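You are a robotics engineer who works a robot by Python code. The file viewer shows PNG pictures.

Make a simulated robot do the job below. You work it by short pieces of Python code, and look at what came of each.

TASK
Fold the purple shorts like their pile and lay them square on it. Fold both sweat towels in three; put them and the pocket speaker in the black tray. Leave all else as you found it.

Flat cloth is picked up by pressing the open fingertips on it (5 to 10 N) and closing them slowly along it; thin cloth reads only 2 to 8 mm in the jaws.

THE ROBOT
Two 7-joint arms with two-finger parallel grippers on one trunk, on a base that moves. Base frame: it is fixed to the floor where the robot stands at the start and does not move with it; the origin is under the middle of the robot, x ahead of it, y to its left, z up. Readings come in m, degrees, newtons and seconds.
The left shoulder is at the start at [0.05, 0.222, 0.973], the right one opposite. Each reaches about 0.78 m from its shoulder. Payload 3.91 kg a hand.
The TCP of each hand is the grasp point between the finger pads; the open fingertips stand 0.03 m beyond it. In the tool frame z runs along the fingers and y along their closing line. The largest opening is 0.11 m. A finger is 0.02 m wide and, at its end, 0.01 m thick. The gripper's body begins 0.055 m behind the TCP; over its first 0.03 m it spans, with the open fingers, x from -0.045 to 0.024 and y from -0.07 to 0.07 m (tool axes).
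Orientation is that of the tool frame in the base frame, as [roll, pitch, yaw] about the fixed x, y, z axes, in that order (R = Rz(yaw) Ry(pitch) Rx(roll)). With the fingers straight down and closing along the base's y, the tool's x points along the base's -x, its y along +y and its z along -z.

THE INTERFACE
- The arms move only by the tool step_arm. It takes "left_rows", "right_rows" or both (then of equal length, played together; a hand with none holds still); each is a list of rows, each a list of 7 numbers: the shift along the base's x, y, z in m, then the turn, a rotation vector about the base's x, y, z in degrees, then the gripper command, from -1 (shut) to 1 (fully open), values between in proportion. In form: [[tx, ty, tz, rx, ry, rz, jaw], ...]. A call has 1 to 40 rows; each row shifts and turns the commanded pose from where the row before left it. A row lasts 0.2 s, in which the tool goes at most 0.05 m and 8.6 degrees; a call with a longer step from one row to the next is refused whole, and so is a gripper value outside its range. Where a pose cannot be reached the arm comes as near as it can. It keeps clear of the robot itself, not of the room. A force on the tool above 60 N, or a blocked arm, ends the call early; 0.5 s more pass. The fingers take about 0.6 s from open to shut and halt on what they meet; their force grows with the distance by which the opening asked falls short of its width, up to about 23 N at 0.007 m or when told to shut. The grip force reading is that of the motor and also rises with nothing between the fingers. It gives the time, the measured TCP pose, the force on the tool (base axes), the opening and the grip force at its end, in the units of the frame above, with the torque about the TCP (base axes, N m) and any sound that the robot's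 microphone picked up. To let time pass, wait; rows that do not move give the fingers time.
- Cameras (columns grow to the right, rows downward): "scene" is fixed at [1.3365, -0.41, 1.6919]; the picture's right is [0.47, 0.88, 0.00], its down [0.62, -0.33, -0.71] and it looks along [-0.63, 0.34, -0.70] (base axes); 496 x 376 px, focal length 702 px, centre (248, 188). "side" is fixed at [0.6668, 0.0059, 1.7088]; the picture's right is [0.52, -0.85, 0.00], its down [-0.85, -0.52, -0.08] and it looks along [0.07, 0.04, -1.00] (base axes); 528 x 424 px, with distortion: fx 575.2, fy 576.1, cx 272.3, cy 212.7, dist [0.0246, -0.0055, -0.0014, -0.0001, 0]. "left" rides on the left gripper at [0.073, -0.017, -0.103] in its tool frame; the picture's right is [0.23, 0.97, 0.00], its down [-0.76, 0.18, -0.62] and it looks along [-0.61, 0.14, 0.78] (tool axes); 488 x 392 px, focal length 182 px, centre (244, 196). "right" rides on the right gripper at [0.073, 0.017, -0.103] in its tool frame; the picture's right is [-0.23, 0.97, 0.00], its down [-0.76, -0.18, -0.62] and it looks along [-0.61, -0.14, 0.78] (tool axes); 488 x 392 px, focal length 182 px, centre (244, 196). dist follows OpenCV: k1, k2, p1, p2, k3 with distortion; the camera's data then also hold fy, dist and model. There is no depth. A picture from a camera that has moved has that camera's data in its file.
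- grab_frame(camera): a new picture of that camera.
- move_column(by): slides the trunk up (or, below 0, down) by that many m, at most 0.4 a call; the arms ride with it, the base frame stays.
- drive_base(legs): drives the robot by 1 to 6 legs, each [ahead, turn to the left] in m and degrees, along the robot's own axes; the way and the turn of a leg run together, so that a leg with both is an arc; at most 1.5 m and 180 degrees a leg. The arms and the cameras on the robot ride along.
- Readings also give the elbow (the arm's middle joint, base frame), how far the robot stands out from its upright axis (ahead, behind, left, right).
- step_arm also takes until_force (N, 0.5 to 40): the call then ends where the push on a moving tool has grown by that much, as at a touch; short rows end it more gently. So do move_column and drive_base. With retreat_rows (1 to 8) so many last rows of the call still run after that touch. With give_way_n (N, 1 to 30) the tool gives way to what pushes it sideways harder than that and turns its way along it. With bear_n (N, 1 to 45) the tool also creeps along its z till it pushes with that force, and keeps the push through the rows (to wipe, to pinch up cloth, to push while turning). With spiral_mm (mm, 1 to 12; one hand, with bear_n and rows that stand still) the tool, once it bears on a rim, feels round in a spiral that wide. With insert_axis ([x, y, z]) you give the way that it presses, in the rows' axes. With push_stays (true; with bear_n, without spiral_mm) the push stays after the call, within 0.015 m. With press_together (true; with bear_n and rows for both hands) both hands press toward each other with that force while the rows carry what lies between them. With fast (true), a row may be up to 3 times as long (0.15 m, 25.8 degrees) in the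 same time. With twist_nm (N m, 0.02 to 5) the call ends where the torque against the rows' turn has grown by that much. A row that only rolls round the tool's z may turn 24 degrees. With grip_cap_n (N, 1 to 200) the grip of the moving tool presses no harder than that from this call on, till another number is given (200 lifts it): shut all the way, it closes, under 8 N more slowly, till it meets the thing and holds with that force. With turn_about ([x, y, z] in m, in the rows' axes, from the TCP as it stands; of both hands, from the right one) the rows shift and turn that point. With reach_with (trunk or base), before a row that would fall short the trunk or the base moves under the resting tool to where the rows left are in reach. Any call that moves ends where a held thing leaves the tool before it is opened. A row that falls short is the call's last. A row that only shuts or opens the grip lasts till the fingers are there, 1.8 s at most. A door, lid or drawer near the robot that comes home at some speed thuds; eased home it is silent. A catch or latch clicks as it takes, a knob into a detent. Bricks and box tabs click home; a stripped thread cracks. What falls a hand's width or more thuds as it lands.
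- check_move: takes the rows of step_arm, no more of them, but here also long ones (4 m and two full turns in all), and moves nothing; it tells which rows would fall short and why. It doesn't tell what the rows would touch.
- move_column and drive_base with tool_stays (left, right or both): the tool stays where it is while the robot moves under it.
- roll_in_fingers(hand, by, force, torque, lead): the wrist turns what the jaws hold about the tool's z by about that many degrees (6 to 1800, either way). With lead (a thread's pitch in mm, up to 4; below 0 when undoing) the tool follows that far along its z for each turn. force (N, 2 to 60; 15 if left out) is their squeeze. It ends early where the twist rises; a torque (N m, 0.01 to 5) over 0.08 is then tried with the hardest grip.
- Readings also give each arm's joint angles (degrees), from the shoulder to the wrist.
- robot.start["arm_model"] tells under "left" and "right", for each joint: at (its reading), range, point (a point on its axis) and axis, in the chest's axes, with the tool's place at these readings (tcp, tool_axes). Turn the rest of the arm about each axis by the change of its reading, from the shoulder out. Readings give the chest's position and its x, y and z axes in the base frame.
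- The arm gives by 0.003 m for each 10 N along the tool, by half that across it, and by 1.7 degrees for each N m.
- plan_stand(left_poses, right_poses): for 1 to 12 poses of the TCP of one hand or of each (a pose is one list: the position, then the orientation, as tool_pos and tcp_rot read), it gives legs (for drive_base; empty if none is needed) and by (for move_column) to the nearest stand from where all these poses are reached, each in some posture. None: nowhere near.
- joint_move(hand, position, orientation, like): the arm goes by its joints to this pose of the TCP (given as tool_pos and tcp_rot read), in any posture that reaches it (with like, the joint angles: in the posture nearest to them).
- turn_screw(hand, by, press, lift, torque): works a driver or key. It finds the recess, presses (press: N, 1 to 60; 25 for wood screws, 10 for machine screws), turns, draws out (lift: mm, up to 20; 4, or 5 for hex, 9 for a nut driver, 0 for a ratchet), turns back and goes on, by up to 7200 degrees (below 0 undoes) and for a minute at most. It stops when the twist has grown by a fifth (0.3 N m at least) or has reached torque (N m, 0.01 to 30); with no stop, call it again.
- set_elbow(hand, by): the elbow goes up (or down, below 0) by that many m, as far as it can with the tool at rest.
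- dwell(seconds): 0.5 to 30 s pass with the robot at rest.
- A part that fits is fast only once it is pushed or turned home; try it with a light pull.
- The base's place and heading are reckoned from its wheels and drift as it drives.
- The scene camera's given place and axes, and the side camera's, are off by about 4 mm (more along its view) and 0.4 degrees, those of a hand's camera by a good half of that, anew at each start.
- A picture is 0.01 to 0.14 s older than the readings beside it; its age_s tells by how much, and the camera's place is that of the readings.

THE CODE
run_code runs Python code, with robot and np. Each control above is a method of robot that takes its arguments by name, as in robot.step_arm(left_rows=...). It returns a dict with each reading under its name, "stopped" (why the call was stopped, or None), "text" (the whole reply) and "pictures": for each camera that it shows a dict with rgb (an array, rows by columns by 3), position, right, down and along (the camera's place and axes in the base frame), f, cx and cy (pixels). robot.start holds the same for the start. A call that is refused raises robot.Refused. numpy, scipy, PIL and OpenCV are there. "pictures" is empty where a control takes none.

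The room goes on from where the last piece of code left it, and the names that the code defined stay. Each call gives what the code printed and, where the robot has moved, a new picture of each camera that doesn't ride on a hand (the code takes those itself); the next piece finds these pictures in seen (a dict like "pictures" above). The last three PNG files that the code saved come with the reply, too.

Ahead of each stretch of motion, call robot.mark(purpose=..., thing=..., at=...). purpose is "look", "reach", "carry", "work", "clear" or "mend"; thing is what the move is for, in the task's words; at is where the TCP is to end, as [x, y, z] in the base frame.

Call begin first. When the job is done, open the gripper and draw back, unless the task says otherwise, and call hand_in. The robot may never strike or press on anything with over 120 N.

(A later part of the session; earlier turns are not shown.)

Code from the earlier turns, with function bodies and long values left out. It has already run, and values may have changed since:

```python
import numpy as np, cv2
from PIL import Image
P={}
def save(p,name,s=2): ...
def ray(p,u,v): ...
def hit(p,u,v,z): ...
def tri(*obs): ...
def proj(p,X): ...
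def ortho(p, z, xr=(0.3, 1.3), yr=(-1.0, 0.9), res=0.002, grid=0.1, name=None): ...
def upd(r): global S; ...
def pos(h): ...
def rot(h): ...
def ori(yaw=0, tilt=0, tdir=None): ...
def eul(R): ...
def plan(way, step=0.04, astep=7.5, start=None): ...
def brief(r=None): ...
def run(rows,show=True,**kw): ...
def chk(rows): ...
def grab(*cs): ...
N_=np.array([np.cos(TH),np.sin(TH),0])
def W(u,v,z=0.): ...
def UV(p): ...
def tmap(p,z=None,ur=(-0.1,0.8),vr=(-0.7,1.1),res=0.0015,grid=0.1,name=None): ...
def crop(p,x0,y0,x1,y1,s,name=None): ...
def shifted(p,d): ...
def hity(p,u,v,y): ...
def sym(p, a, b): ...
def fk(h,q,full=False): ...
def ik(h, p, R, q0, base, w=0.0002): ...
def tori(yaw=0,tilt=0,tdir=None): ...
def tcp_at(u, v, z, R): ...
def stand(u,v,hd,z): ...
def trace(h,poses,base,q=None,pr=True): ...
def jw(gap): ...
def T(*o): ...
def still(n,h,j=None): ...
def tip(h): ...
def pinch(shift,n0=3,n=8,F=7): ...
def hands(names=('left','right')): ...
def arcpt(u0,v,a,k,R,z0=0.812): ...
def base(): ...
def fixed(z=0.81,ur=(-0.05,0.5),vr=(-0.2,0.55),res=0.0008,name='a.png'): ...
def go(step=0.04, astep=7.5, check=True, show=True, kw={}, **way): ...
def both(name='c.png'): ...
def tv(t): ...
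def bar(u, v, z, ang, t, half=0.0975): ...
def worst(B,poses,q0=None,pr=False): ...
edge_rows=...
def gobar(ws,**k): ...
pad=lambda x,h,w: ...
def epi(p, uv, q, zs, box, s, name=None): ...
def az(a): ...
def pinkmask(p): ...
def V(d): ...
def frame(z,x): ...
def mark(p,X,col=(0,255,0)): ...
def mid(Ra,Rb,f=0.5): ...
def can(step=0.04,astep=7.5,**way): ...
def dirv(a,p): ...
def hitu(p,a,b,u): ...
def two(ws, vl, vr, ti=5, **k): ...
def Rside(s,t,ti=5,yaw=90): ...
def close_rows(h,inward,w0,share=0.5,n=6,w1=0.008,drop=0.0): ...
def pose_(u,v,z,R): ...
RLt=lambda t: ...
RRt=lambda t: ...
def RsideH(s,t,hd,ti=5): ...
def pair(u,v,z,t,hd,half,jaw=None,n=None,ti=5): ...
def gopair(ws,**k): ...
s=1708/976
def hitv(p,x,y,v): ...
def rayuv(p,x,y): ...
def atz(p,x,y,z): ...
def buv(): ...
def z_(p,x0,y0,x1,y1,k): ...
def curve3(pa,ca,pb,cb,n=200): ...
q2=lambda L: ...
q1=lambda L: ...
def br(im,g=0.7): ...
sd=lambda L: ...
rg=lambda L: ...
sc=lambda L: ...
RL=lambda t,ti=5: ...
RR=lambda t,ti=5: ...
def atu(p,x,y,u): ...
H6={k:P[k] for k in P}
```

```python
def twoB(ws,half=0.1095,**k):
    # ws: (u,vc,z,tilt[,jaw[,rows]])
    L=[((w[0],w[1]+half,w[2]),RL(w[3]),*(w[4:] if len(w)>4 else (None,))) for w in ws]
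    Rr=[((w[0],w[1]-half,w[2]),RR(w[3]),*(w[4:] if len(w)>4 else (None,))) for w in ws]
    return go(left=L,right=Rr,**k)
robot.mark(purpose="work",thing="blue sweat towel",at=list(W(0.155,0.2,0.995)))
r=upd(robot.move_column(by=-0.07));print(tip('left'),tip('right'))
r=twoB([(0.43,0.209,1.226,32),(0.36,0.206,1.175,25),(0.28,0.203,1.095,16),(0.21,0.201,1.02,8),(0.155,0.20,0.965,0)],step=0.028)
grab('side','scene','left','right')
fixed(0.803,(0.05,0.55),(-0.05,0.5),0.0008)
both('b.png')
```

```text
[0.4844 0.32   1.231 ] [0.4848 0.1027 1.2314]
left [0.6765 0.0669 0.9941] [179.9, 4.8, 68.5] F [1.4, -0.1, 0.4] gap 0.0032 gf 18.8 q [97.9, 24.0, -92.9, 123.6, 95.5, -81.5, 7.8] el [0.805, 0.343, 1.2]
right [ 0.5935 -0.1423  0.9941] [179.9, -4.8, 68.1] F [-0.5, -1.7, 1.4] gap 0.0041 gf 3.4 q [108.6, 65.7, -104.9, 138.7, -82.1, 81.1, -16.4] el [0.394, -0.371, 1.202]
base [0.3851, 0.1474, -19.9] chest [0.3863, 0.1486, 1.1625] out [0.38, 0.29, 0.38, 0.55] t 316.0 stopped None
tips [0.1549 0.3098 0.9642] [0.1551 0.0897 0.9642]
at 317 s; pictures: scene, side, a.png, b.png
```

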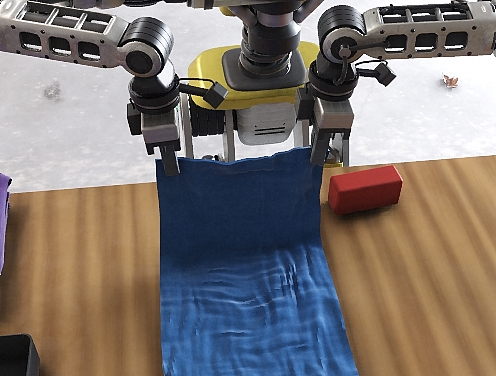

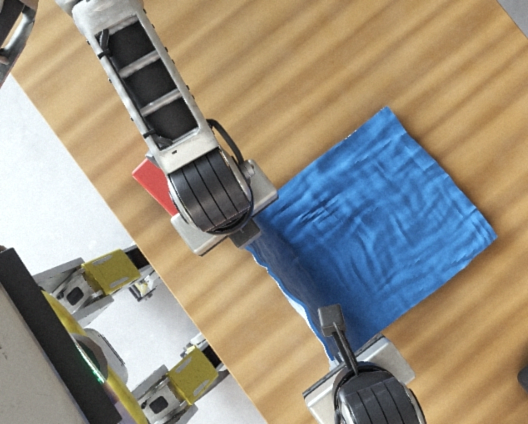

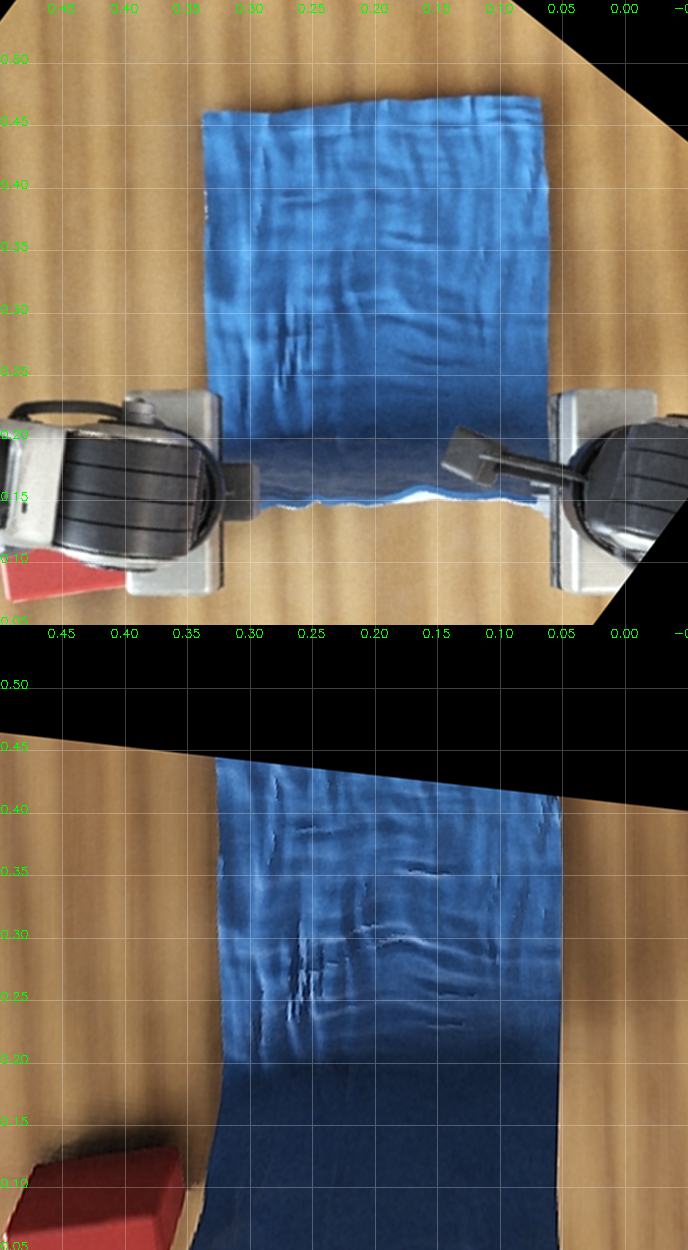

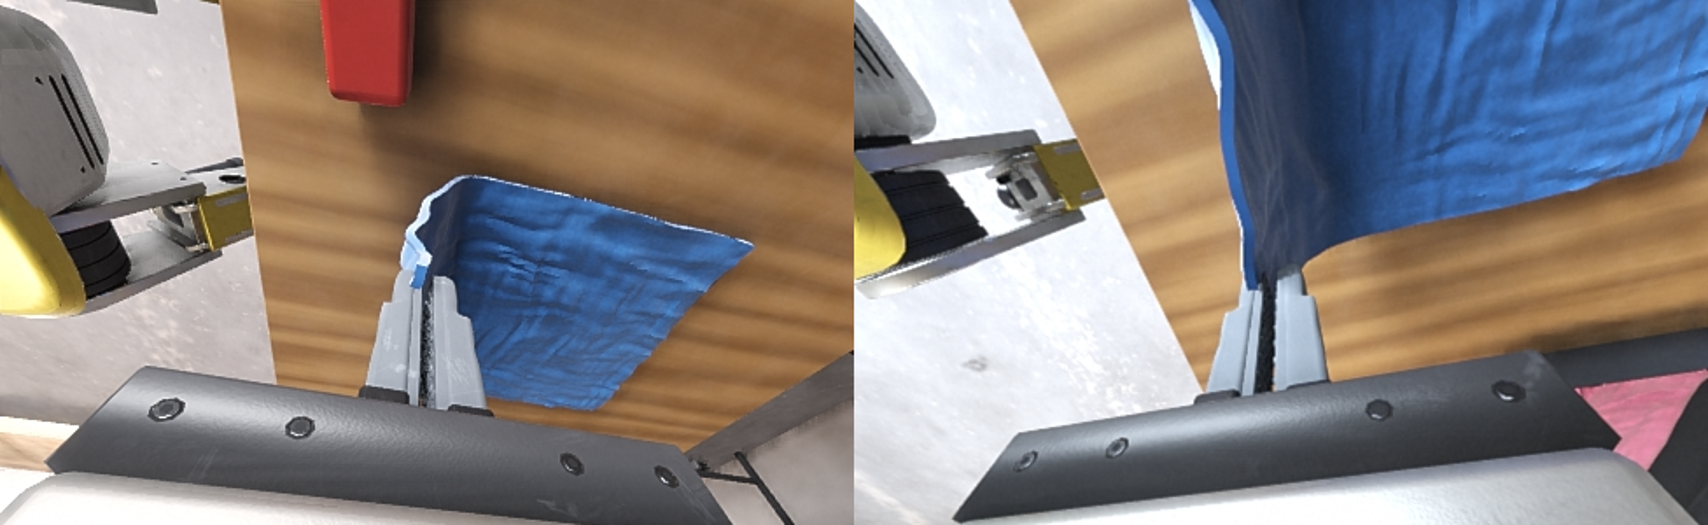

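```python
for x,y in ((753,245),(597,410),(620,208),(520,185),(480,178)): print('L',atz(P['left'],x/s,y/s,0.803).round(3))
for x,y in ((1682,160),(1500,208),(1380,235),(1335,247)): print('R',atz(P['right'],(x-854)/s,y/s,0.803).round(3))
print('side',atz(P['side'],388,107,0.803).round(3),atz(P['side'],496,237,0.803).round(3))
for x,y in ((462,177),(445,184),(425,200),(417,220)): print('Lbend',hitv(P['left'],x/s,y/s,0.325).round(3) if False else (lambda a,d:(lambda A,D:A+D*(0.327-A[1])/D[1])(UV(a),UV(a+d)-UV(a)))(*rayuv(P['left'],x/s,y/s)).round(3))
```

```text
L [0.465 0.33  0.803]
L [0.48  0.057 0.803]
L [0.322 0.33  0.803]
L [0.229 0.327 0.803]
L [0.195 0.324 0.803]
R [0.477 0.059 0.803]
R [0.341 0.053 0.803]
R [0.238 0.053 0.803]
R [0.196 0.051 0.803]
side [0.462 0.335 0.803] [0.471 0.068 0.803]
Lbend [0.176 0.327 0.827]
Lbend [0.162 0.327 0.855]
Lbend [0.149 0.327 0.895]
Lbend [0.146 0.327 0.926]
at 317 s; pictures: none, as the robot has not moved
```

```python
def twoB(ws,half=0.1095,sk=0.0,**k):
    L=[((w[0]-sk,w[1]+half,w[2]),RL(w[3]),*(w[4:] if len(w)>4 else (None,))) for w in ws]
    Rr=[((w[0]+sk,w[1]-half,w[2]),RR(w[3]),*(w[4:] if len(w)>4 else (None,))) for w in ws]
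    return go(left=L,right=Rr,**k)
robot.mark(purpose="work",thing="blue sweat towel",at=list(W(0.30,0.191,0.845)))
r=twoB([(0.148,0.196,0.935,-7),(0.185,0.193,0.90,-21),(0.234,0.191,0.86,-33),(0.279,0.191,0.824,-42)],sk=0.005,step=0.024,astep=6)
grab('side','scene','left','right')
fixed(0.806,(0.05,0.55),(-0.05,0.5),0.0008)
both('b.png')
```

```text
left [0.8032 0.0067 0.8466] [-137.8, 3.8, 71.9] F [0.3, 0.9, -0.6] gap 0.0032 gf 18.9 q [72.9, -8.8, -97.5, 23.1, 114.1, -106.0, -56.5] el [0.748, 0.185, 1.074]
right [ 0.7292 -0.2045  0.8463] [-137.7, -4.0, 65.1] F [0.7, -1.9, 1.8] gap 0.0041 gf 3.5 q [79.8, 24.5, -110.7, 49.7, -58.0, 101.2, -64.6] el [0.578, -0.27, 1.105]
base [0.3851, 0.1474, -19.9] chest [0.3864, 0.1486, 1.1616] out [0.62, 0.29, 0.29, 0.4] t 320.0 stopped None
tips [0.2748 0.3005 0.8244] [0.2841 0.0823 0.8242]
at 320 s; pictures: scene, side, a.png, b.png
```

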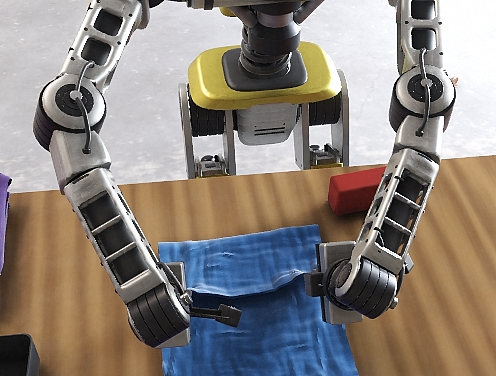

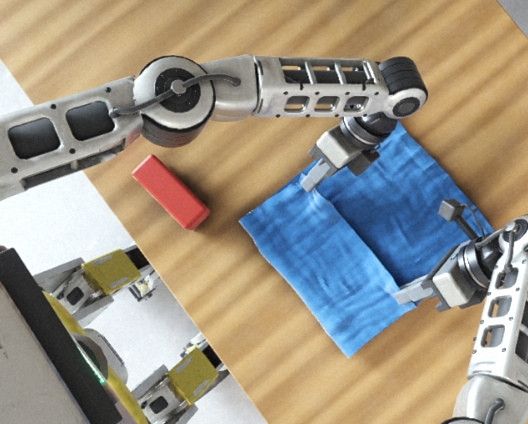

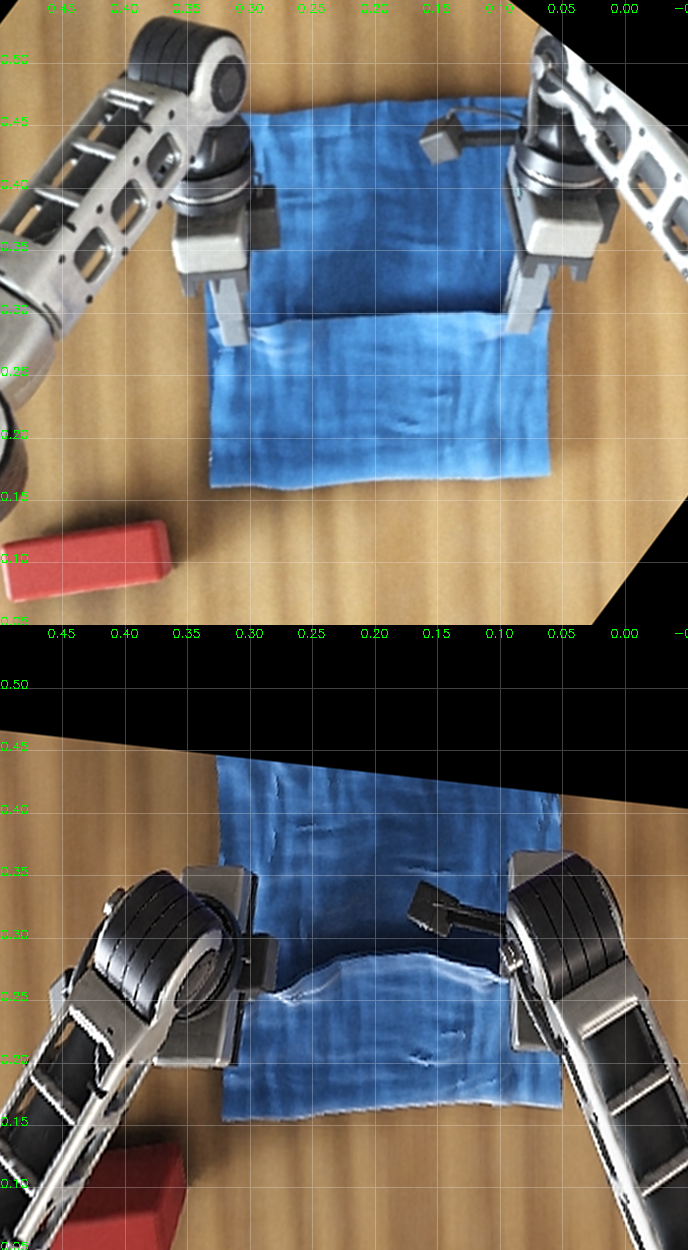

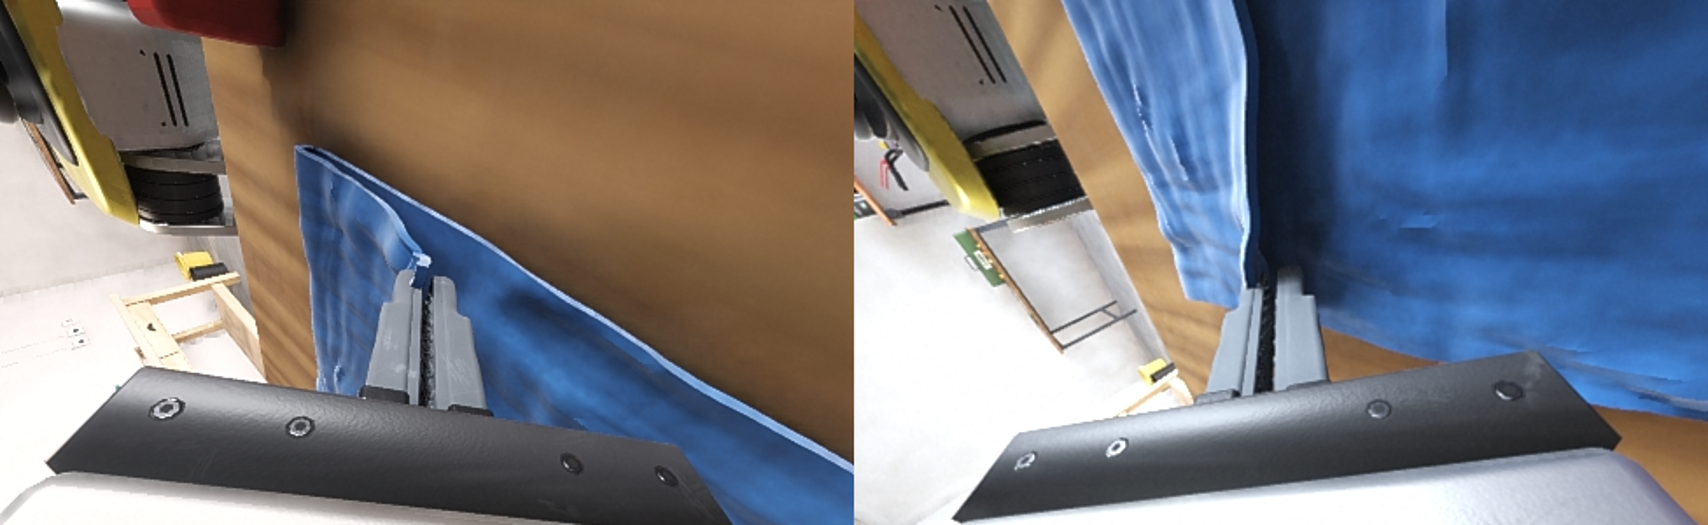

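```python
robot.mark(purpose="clear",thing="blue sweat towel",at=list(W(0.39,0.193,0.95)))
r=twoB([(0.288,0.191,0.825,-38,jw(0.02),3),(0.305,0.191,0.821,-28,jw(0.022),3),(0.325,0.191,0.822,-20,jw(0.024),2),(0.36,0.192,0.875,-12,jw(0.034),2),(0.40,0.194,0.915,-4,jw(0.034),2)],sk=0.005)
grab('side','scene','left','right')
fixed(0.806,(0.05,0.55),(-0.05,0.5),0.0008)
both('b.png')
for cz in (1.10,1.08):
  b=stand(-0.13,0.279,-1.2,cz);print(cz)
  trace('left',[pose_(0.454,0.305,0.803,Rside(1,-4,1,-88)),pose_(0.30,0.305,0.93,RL(8)),pose_(0.20,0.305,0.83,RL(26)),pose_(0.16,0.305,0.825,RL(8))],b)
  trace('right',[pose_(0.465,0.083,0.803,Rside(-1,-4,1,88)),pose_(0.31,0.083,0.93,RR(8)),pose_(0.21,0.083,0.83,RR(26)),pose_(0.17,0.083,0.825,RR(8))],b)
```

```text
left [ 0.8989 -0.0286  0.945 ] [-175.9, 5.1, 68.8] F [-0.3, -0.3, -1.4] gap 0.0345 gf 0.0 q [90.2, 4.0, -96.9, 52.0, 100.9, -83.9, -44.3] el [0.79, 0.24, 1.159]
right [ 0.826  -0.2415  0.945 ] [-175.8, -5.2, 67.9] F [0.7, -1.1, 0.6] gap 0.0342 gf 0.0 q [96.8, 33.1, -108.1, 67.1, -72.3, 79.7, -57.1] el [0.551, -0.303, 1.185]
base [0.3851, 0.1474, -19.9] chest [0.3864, 0.1486, 1.1602] out [0.61, 0.29, 0.29, 0.44] t 322.9 stopped None
tips [0.3947 0.3031 0.9152] [0.4056 0.0838 0.9152]
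1.1
left [0.456 0.306 0.833] err 0.000 0.0 [  84.   -7. -100.   22.   99.  -84.  -58.] elb z 1.07
left [0.296 0.308 0.96 ] err 0.000 0.0 [ 99.  26. -91. 105.  91. -84. -10.] elb z 1.14
left [0.187 0.308 0.857] err 0.000 0.0 [  84.   23. -103.  135.   50.  -90.   26.] elb z 1.07
left [0.156 0.308 0.855] err 0.000 0.0 [ 82.  25. -97. 132.  69. -85.  19.] elb z 1.06
right [0.467 0.082 0.833] err 0.000 0.0 [  88.   13. -109.   35.  -73.   81.  -73.] elb z 1.08
right [0.306 0.08  0.96 ] err 0.000 0.0 [ 107.   51. -102.  110.  -83.   79.  -33.] elb z 1.16
right [0.197 0.08  0.857] err 0.011 2.3 [  67.   65.  -86.  142. -131.   77.  -13.] elb z 1.05
right [0.166 0.08  0.855] err 0.000 0.0 [  69.   65.  -84.  141. -111.   82.  -15.] elb z 1.05
1.08
left [0.456 0.306 0.833] err 0.000 0.0 [ 86.  -6. -99.  25.  99. -86. -56.] elb z 1.06
left [0.296 0.308 0.96 ] err 0.000 0.0 [102.  25. -91. 104.  94. -85. -10.] elb z 1.14
left [0.187 0.308 0.857] err 0.000 0.0 [  89.   22. -102.  136.   55.  -89.   26.] elb z 1.07
left [0.156 0.308 0.855] err 0.000 0.0 [ 86.  25. -96. 132.  73. -85.  19.] elb z 1.06
right [0.467 0.082 0.833] err 0.000 0.0 [  90.   14. -108.   37.  -73.   82.  -72.] elb z 1.07
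right [0.306 0.08  0.96 ] err 0.000 0.0 [ 110.   51. -102.  110.  -81.   81.  -34.] elb z 1.15
right [0.197 0.08  0.857] err 0.015 3.2 [  72.   65.  -85.  142. -124.   79.  -14.] elb z 1.04
right [0.166 0.08  0.855] err 0.001 0.2 [  73.   65.  -82.  142. -106.   84.  -15.] elb z 1.04
at 323 s; pictures: scene, side, a.png, b.png
```

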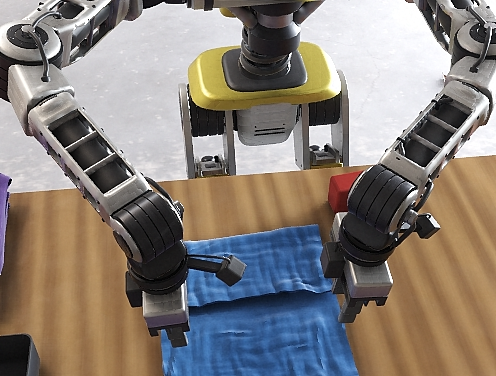

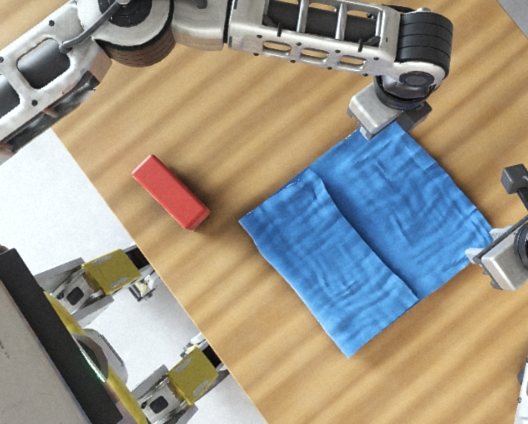

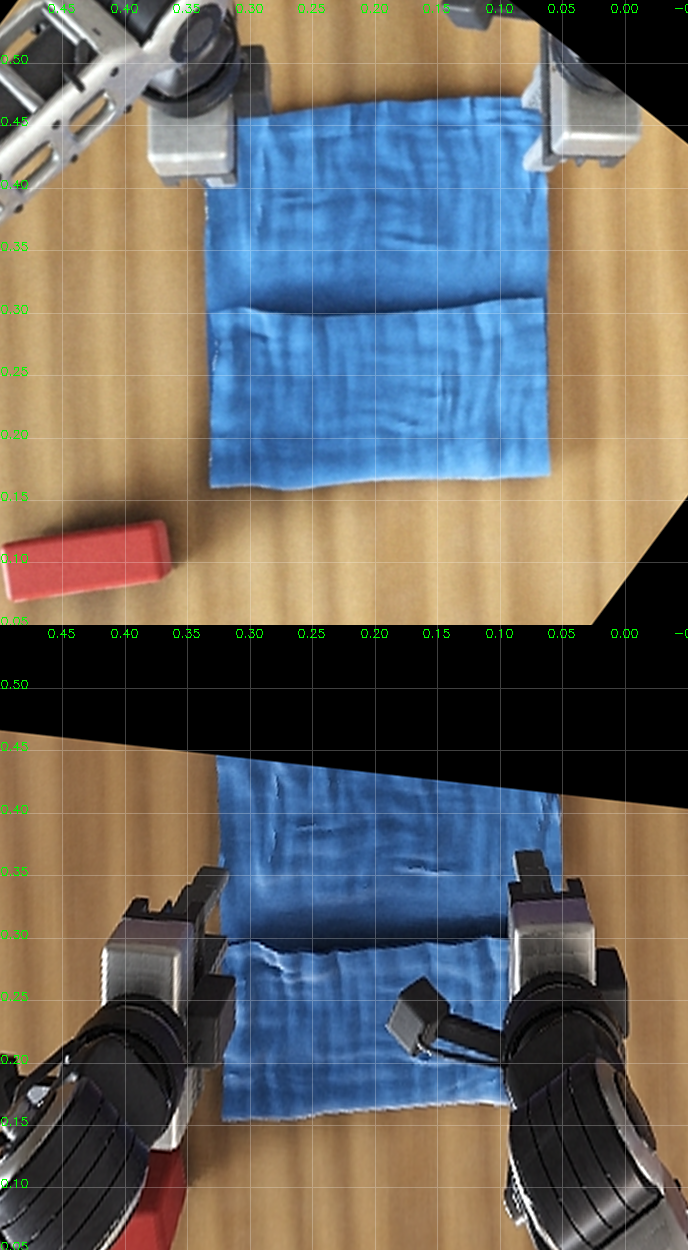

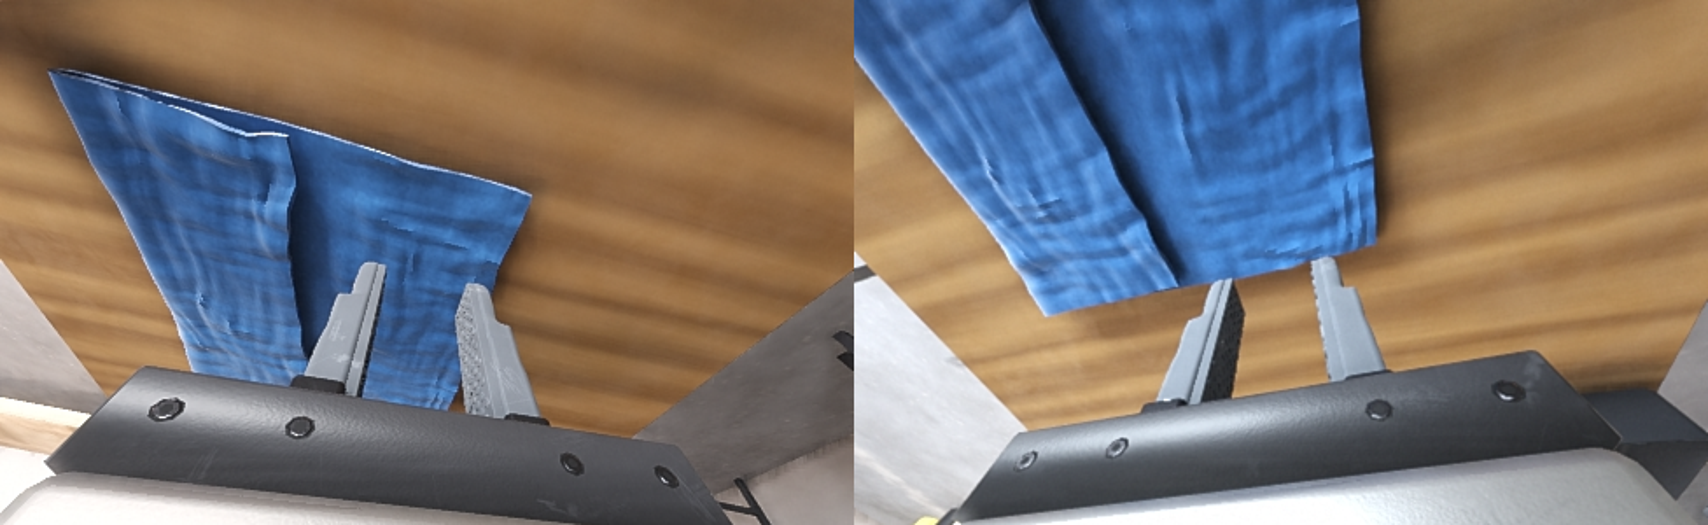

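```python
robot.mark(purpose="reach",thing="blue sweat towel",at=list(W(0.46,0.194,0.845)))
r=upd(robot.drive_base(legs=[[0.016,-3]]));print(r['stopped'],buv())
r=upd(robot.move_column(by=-0.06));print(tip('left'),tip('right'))
grab('left','right')
both('b.png')
tmap(P['left'],0.803,(0.38,0.53),(0.22,0.38),0.0003,0.01,'a.png');A=np.array(Image.open('a.png'))
tmap(P['right'],0.803,(0.38,0.53),(0.02,0.18),0.0003,0.01,'a.png');Bq=np.array(Image.open('a.png'))
Image.fromarray(np.hstack([A,Bq])).save('a.png')
```

```text
None (-0.13, 0.283, -1.2, 1.1603)
[0.4104 0.2756 0.8557] [0.4094 0.0559 0.8555]
at 325 s; pictures: scene, side, b.png, a.png
```

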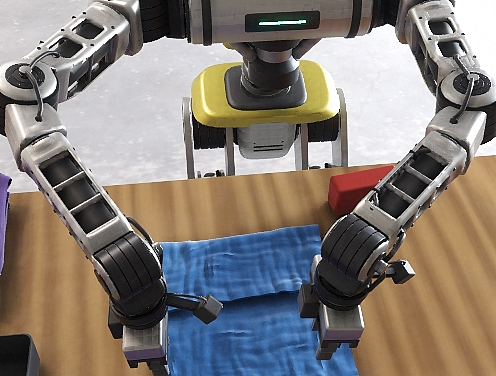

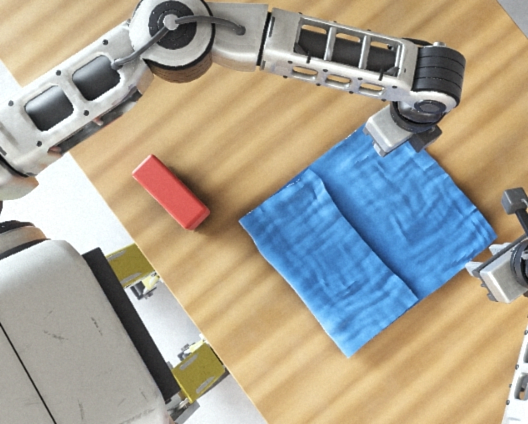

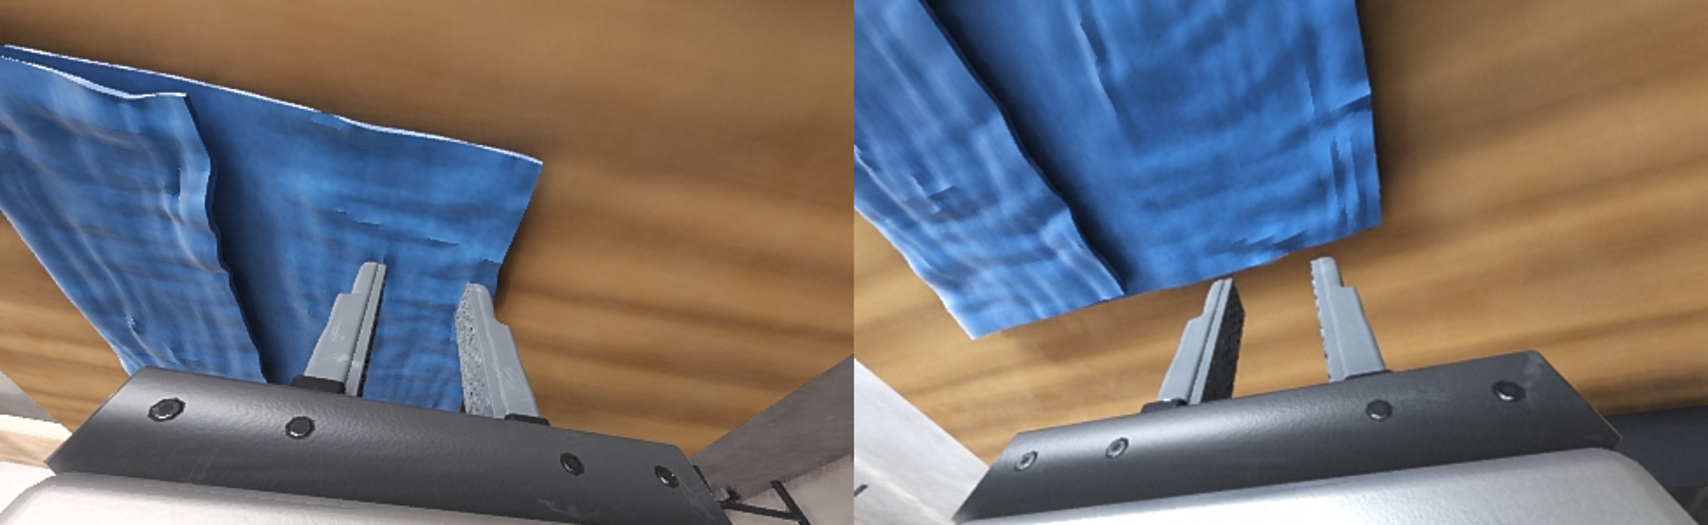

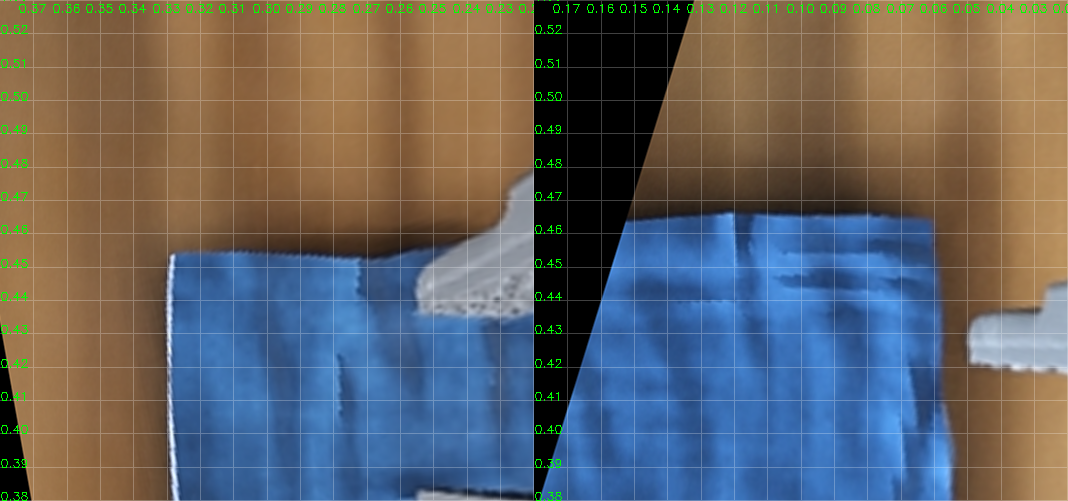

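```python
w0=0.034;hB=0.0032
t0=np.degrees(np.arcsin(hB/(w0+0.014)))
RLt=lambda t:Rside(1,-t,1,-90);RRt=lambda t:Rside(-1,-t,1,90)
robot.mark(purpose="reach",thing="blue sweat towel",at=list(W(0.445,0.194,0.833)))
r=go(left=[((0.442,0.305,0.83),RLt(t0),jw(w0),3),((0.4425,0.305,0.807),None,None,3)],right=[((0.453,0.084,0.83),RRt(t0),jw(w0),3),((0.454,0.084,0.807),None,None,3)])
grab('left','right');both('b.png')
tmap(P['left'],0.804,(0.40,0.50),(0.25,0.36),0.0002,0.01,'a.png');A=np.array(Image.open('a.png'))
tmap(P['right'],0.804,(0.40,0.50),(0.03,0.14),0.0002,0.01,'a.png');Bq=np.array(Image.open('a.png'))
Image.fromarray(np.hstack([A,Bq])).save('a.png')
```

```text
left [ 0.9437 -0.0468  0.8362] [-176.1, 1.1, 68.1] F [0.4, -1.2, 0.9] gap 0.0345 gf 0.0 q [84.6, -2.1, -98.7, 33.9, 97.4, -83.2, -53.4] el [0.793, 0.185, 1.07]
right [ 0.8715 -0.2572  0.8364] [-176.2, -0.8, 68.1] F [1.5, -1.8, 0.6] gap 0.0342 gf 0.1 q [89.0, 17.0, -108.8, 43.9, -74.4, 79.4, -66.1] el [0.601, -0.257, 1.09]
base [0.4014, 0.1444, -22.9] chest [0.4009, 0.1432, 1.1012] out [0.65, 0.29, 0.29, 0.36] t 326.9 stopped None
tips [0.4431 0.3049 0.8063] [0.4539 0.0837 0.8065]
at 327 s; pictures: scene, side, b.png, a.png
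```

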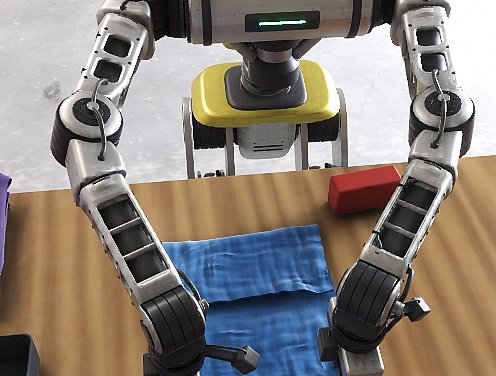

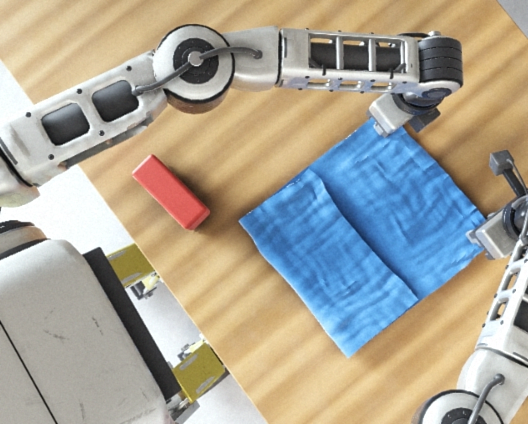

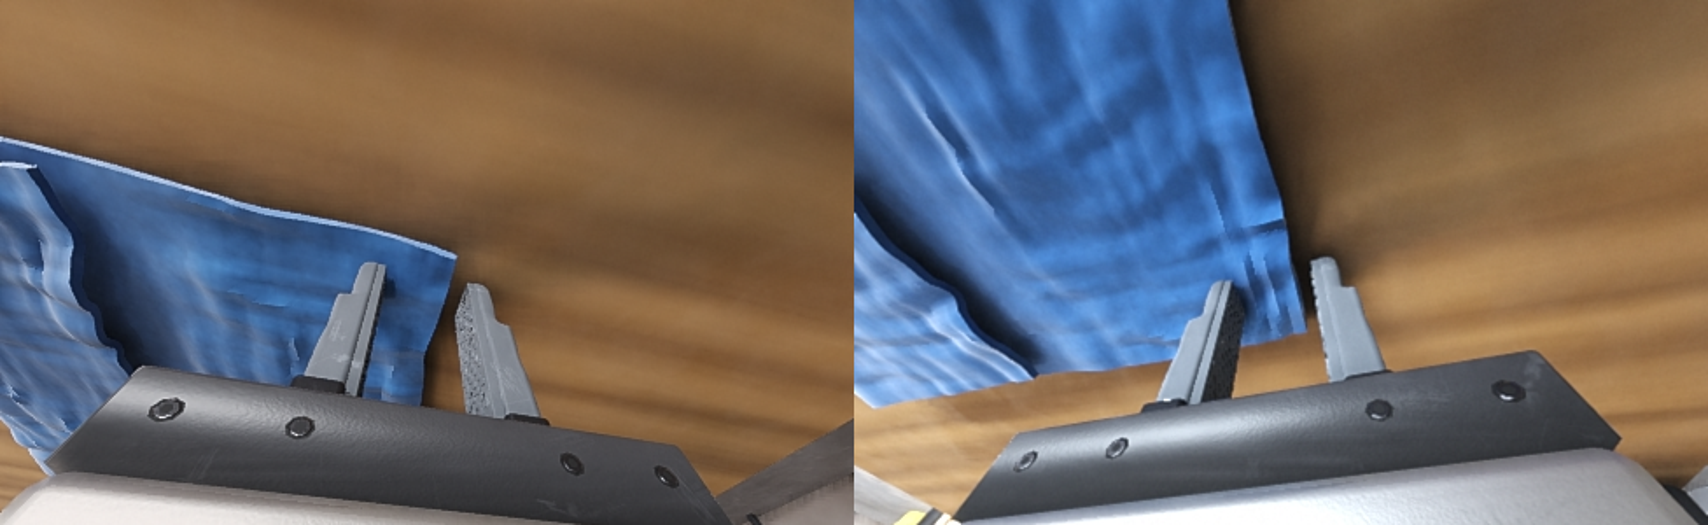

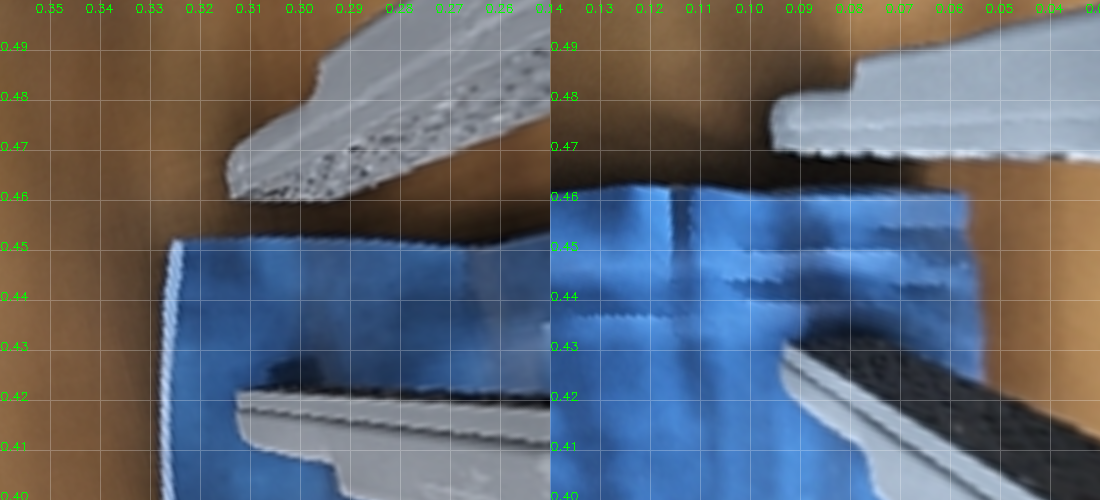

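```python
run({h:still(4,h) for h in ('left','right')},bear_n=7,insert_axis=[0,0,-1])
print(tip('left'),tip('right'))
rows={'left':edge_rows('left',RLt,-N_,w0,hB,0.85,8,0.008,0.15),'right':edge_rows('right',RRt,-N_,w0,hB,0.85,8,0.008,0.15)}
run(rows,bear_n=6,insert_axis=[0,0,-1])
print(tip('left'),tip('right'))
grab('side','scene','left','right')
both('b.png')
```

```text
left [ 0.943  -0.0469  0.8325] [-176.1, 1.2, 68.1] F [1.4, -0.7, 4.5] gap 0.0342 gf 0.0 q [84.1, -2.3, -98.7, 33.5, 97.1, -82.9, -53.6] el [0.793, 0.184, 1.068]
right [ 0.8719 -0.2574  0.8333] [-176.2, -0.8, 68.1] F [1.1, -1.0, 7.2] gap 0.0342 gf 0.1 q [88.5, 16.6, -108.7, 43.0, -74.4, 79.3, -66.5] el [0.602, -0.256, 1.087]
base [0.4014, 0.1444, -22.9] chest [0.4004, 0.1435, 1.1013] out [0.65, 0.29, 0.29, 0.36] t 328.0 stopped None
[0.4425 0.3045 0.8026] [0.4543 0.0836 0.8034]
left [ 0.9355 -0.0436  0.8323] [-171.7, 1.0, 68.6] F [0.9, 0.3, 6.3] gap 0.0081 gf 3.2 q [83.2, -5.2, -97.4, 26.9, 98.4, -87.4, -56.7] el [0.784, 0.172, 1.064]
right [ 0.8639 -0.2544  0.8333] [-171.9, -1.1, 67.9] F [1.2, -3.6, 4.8] gap 0.0087 gf 3.0 q [87.6, 14.9, -108.1, 39.0, -72.6, 83.7, -68.7] el [0.607, -0.248, 1.083]
base [0.4014, 0.1444, -22.9] chest [0.4001, 0.1436, 1.1012] out [0.66, 0.29, 0.29, 0.35] t 335.2 stopped None
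[0.432  0.3048 0.8026] [0.4435 0.0837 0.8036]
at 335 s; pictures: scene, side, b.png
```

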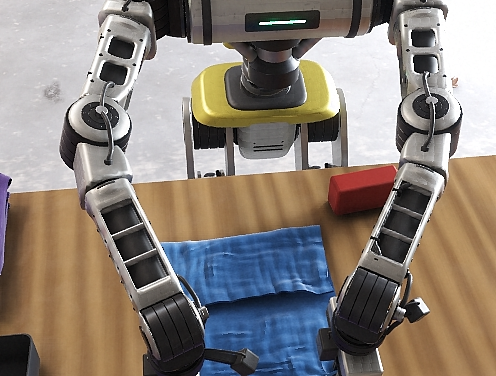

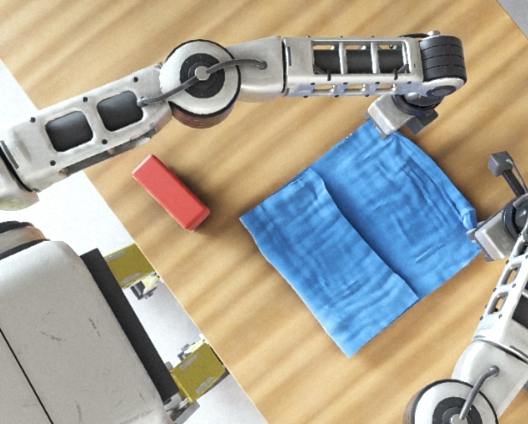

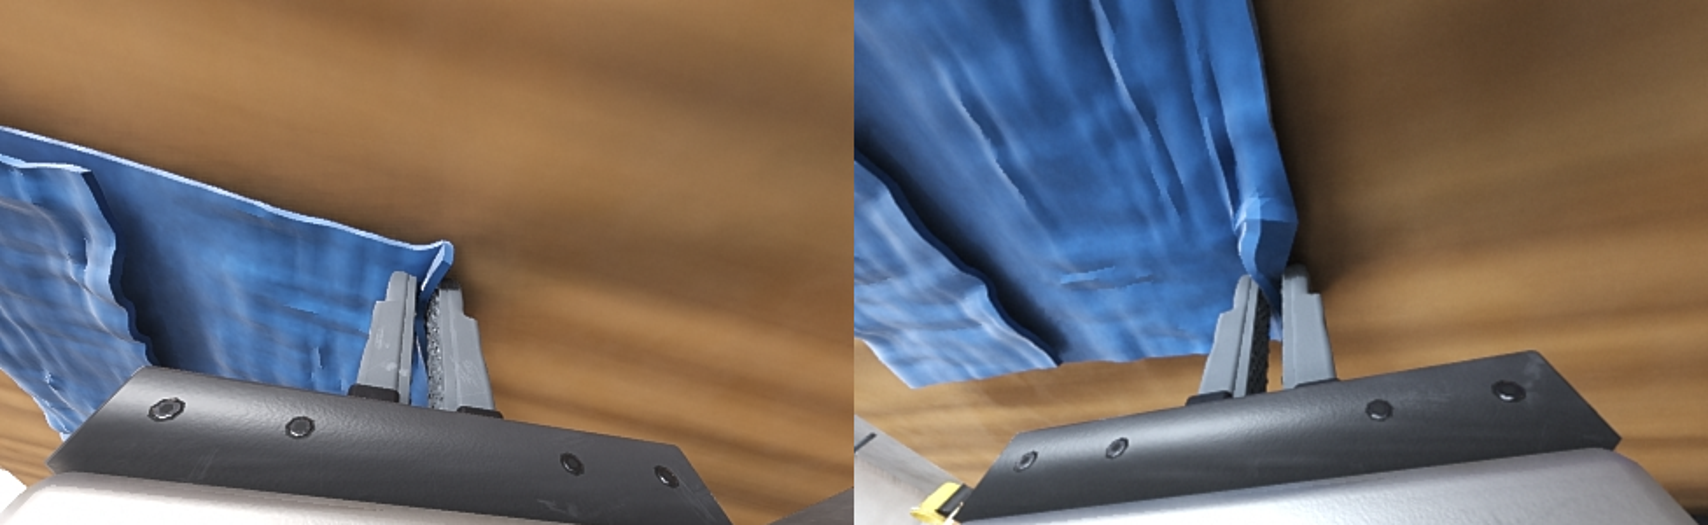

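```python
robot.mark(purpose="work",thing="blue sweat towel",at=list(W(0.435,0.194,0.836)))
r=run({h:[[0,0,0,0,0,0,-1]]*2+[[0,0,0.001,0,0,0,-1]]*2 for h in ('left','right')})
print(r['text'][:900])
grab('left','right');both('b.png')
```

```text
left [ 0.9355 -0.0436  0.8325] [-171.6, 1.0, 68.6] F [0.8, 0.5, 4.8] gap 0.0081 gf 4.0 q [83.3, -5.2, -97.4, 26.9, 98.4, -87.4, -56.8] el [0.784, 0.171, 1.064]
right [ 0.8638 -0.2544  0.8334] [-171.9, -1.1, 67.9] F [1.6, -3.5, 3.9] gap 0.0087 gf 3.5 q [87.7, 15.0, -108.1, 39.1, -72.6, 83.8, -68.7] el [0.607, -0.249, 1.083]
base [0.4014, 0.1444, -22.9] chest [0.4003, 0.1434, 1.1012] out [0.66, 0.29, 0.29, 0.35] t 336.1 stopped None
clock: 336.1
left_tool_pos: [0.9355, -0.0436, 0.8325]
left_tcp_rot: [-171.6, 1.0, 68.6]
left_contact_force: [0.8, 0.5, 4.8]
left_moment: [0.07, 0.19, -0.02]
left_finger_gap: 0.0081
left_gripper_force: 4.0
left_joint angles: [83.3, -5.2, -97.4, 26.9, 98.4, -87.4, -56.8]
left_elbow: [0.784, 0.171, 1.064]
right_tool_pos: [0.8638, -0.2544, 0.8334]
right_tcp_rot: [-171.9, -1.1, 67.9]
right_contact_force: [1.6, -3.5, 3.9]
right_moment: [0.42, 0.23, 0.03]
right_finger_gap: 0.0087
right_gripper_force: 3.5
right_joint angles: [87.7, 15.0, -108.1, 39.1, -72.6, 83.8, -68.7]
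right_elbow: [0.607, -0.249, 1.083]
left joints allow a turn about the tool's z of: [110.0, -230.0]
right joints allow a turn about the tool's z of: [240.0, -100.0]
trunk travel left (down, up): [-0.342, 0.14]
robot x, y, heading: [0.4014, 0.1444, -22.9]
stands out: [0.66, 0.29, 0.29, 0.35]
chest position: [0.4003, 0.1434, 1.101
at 336 s; pictures: scene, side, b.png
```

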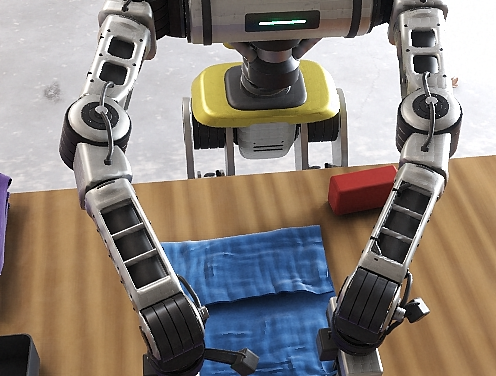

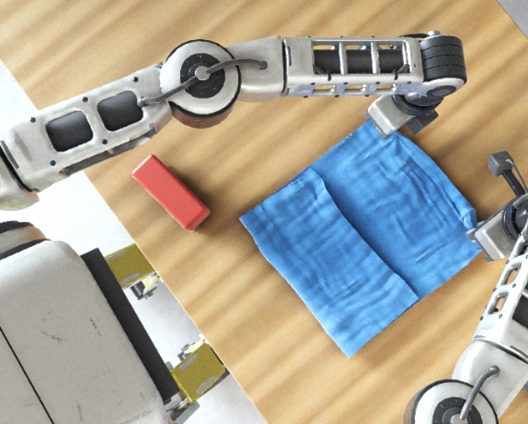

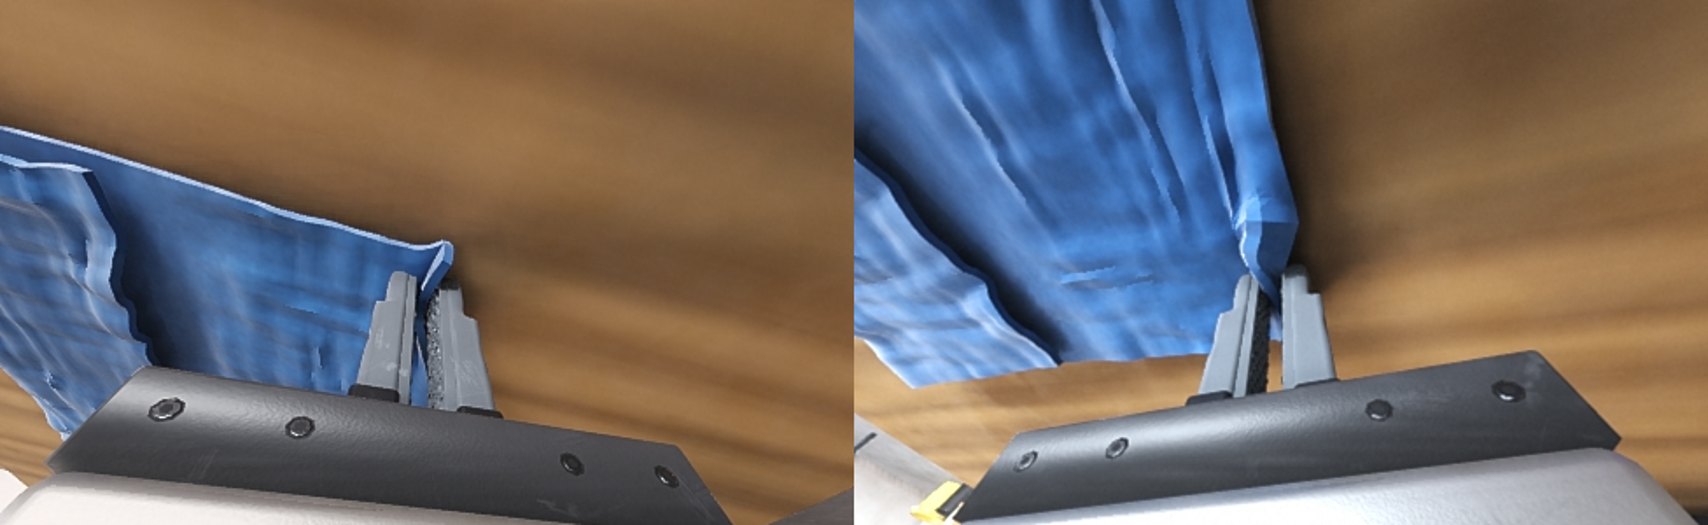

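```python
robot.mark(purpose="work",thing="blue sweat towel",at=list(W(0.41,0.194,0.89)))
r=twoB([(0.430,0.1943,0.825,-9,-1,2),(0.408,0.1943,0.862,-10,-1,2)],half=0.1105,sk=0.0058,step=0.02)
grab('side','scene','left','right');both('b.png')
```

```text
left [ 0.9088 -0.0318  0.8883] [-170.0, 5.0, 69.2] F [1.0, -0.5, 0.3] gap 0.0032 gf 20.1 q [88.1, 7.2, -92.4, 51.2, 100.8, -90.2, -44.6] el [0.814, 0.229, 1.091]
right [ 0.836  -0.2452  0.8898] [-169.5, -4.8, 67.8] F [0.7, -2.6, 0.9] gap 0.0087 gf 2.8 q [94.3, 24.3, -105.4, 55.2, -69.7, 88.1, -62.4] el [0.5769, -0.286, 1.117]
base [0.4014, 0.1444, -22.9] chest [0.4009, 0.1431, 1.1012] out [0.64, 0.29, 0.3, 0.4] t 338.1 stopped None
tips [0.402  0.3038 0.8589] [0.413  0.0838 0.8604]
at 338 s; pictures: scene, side, b.png
```

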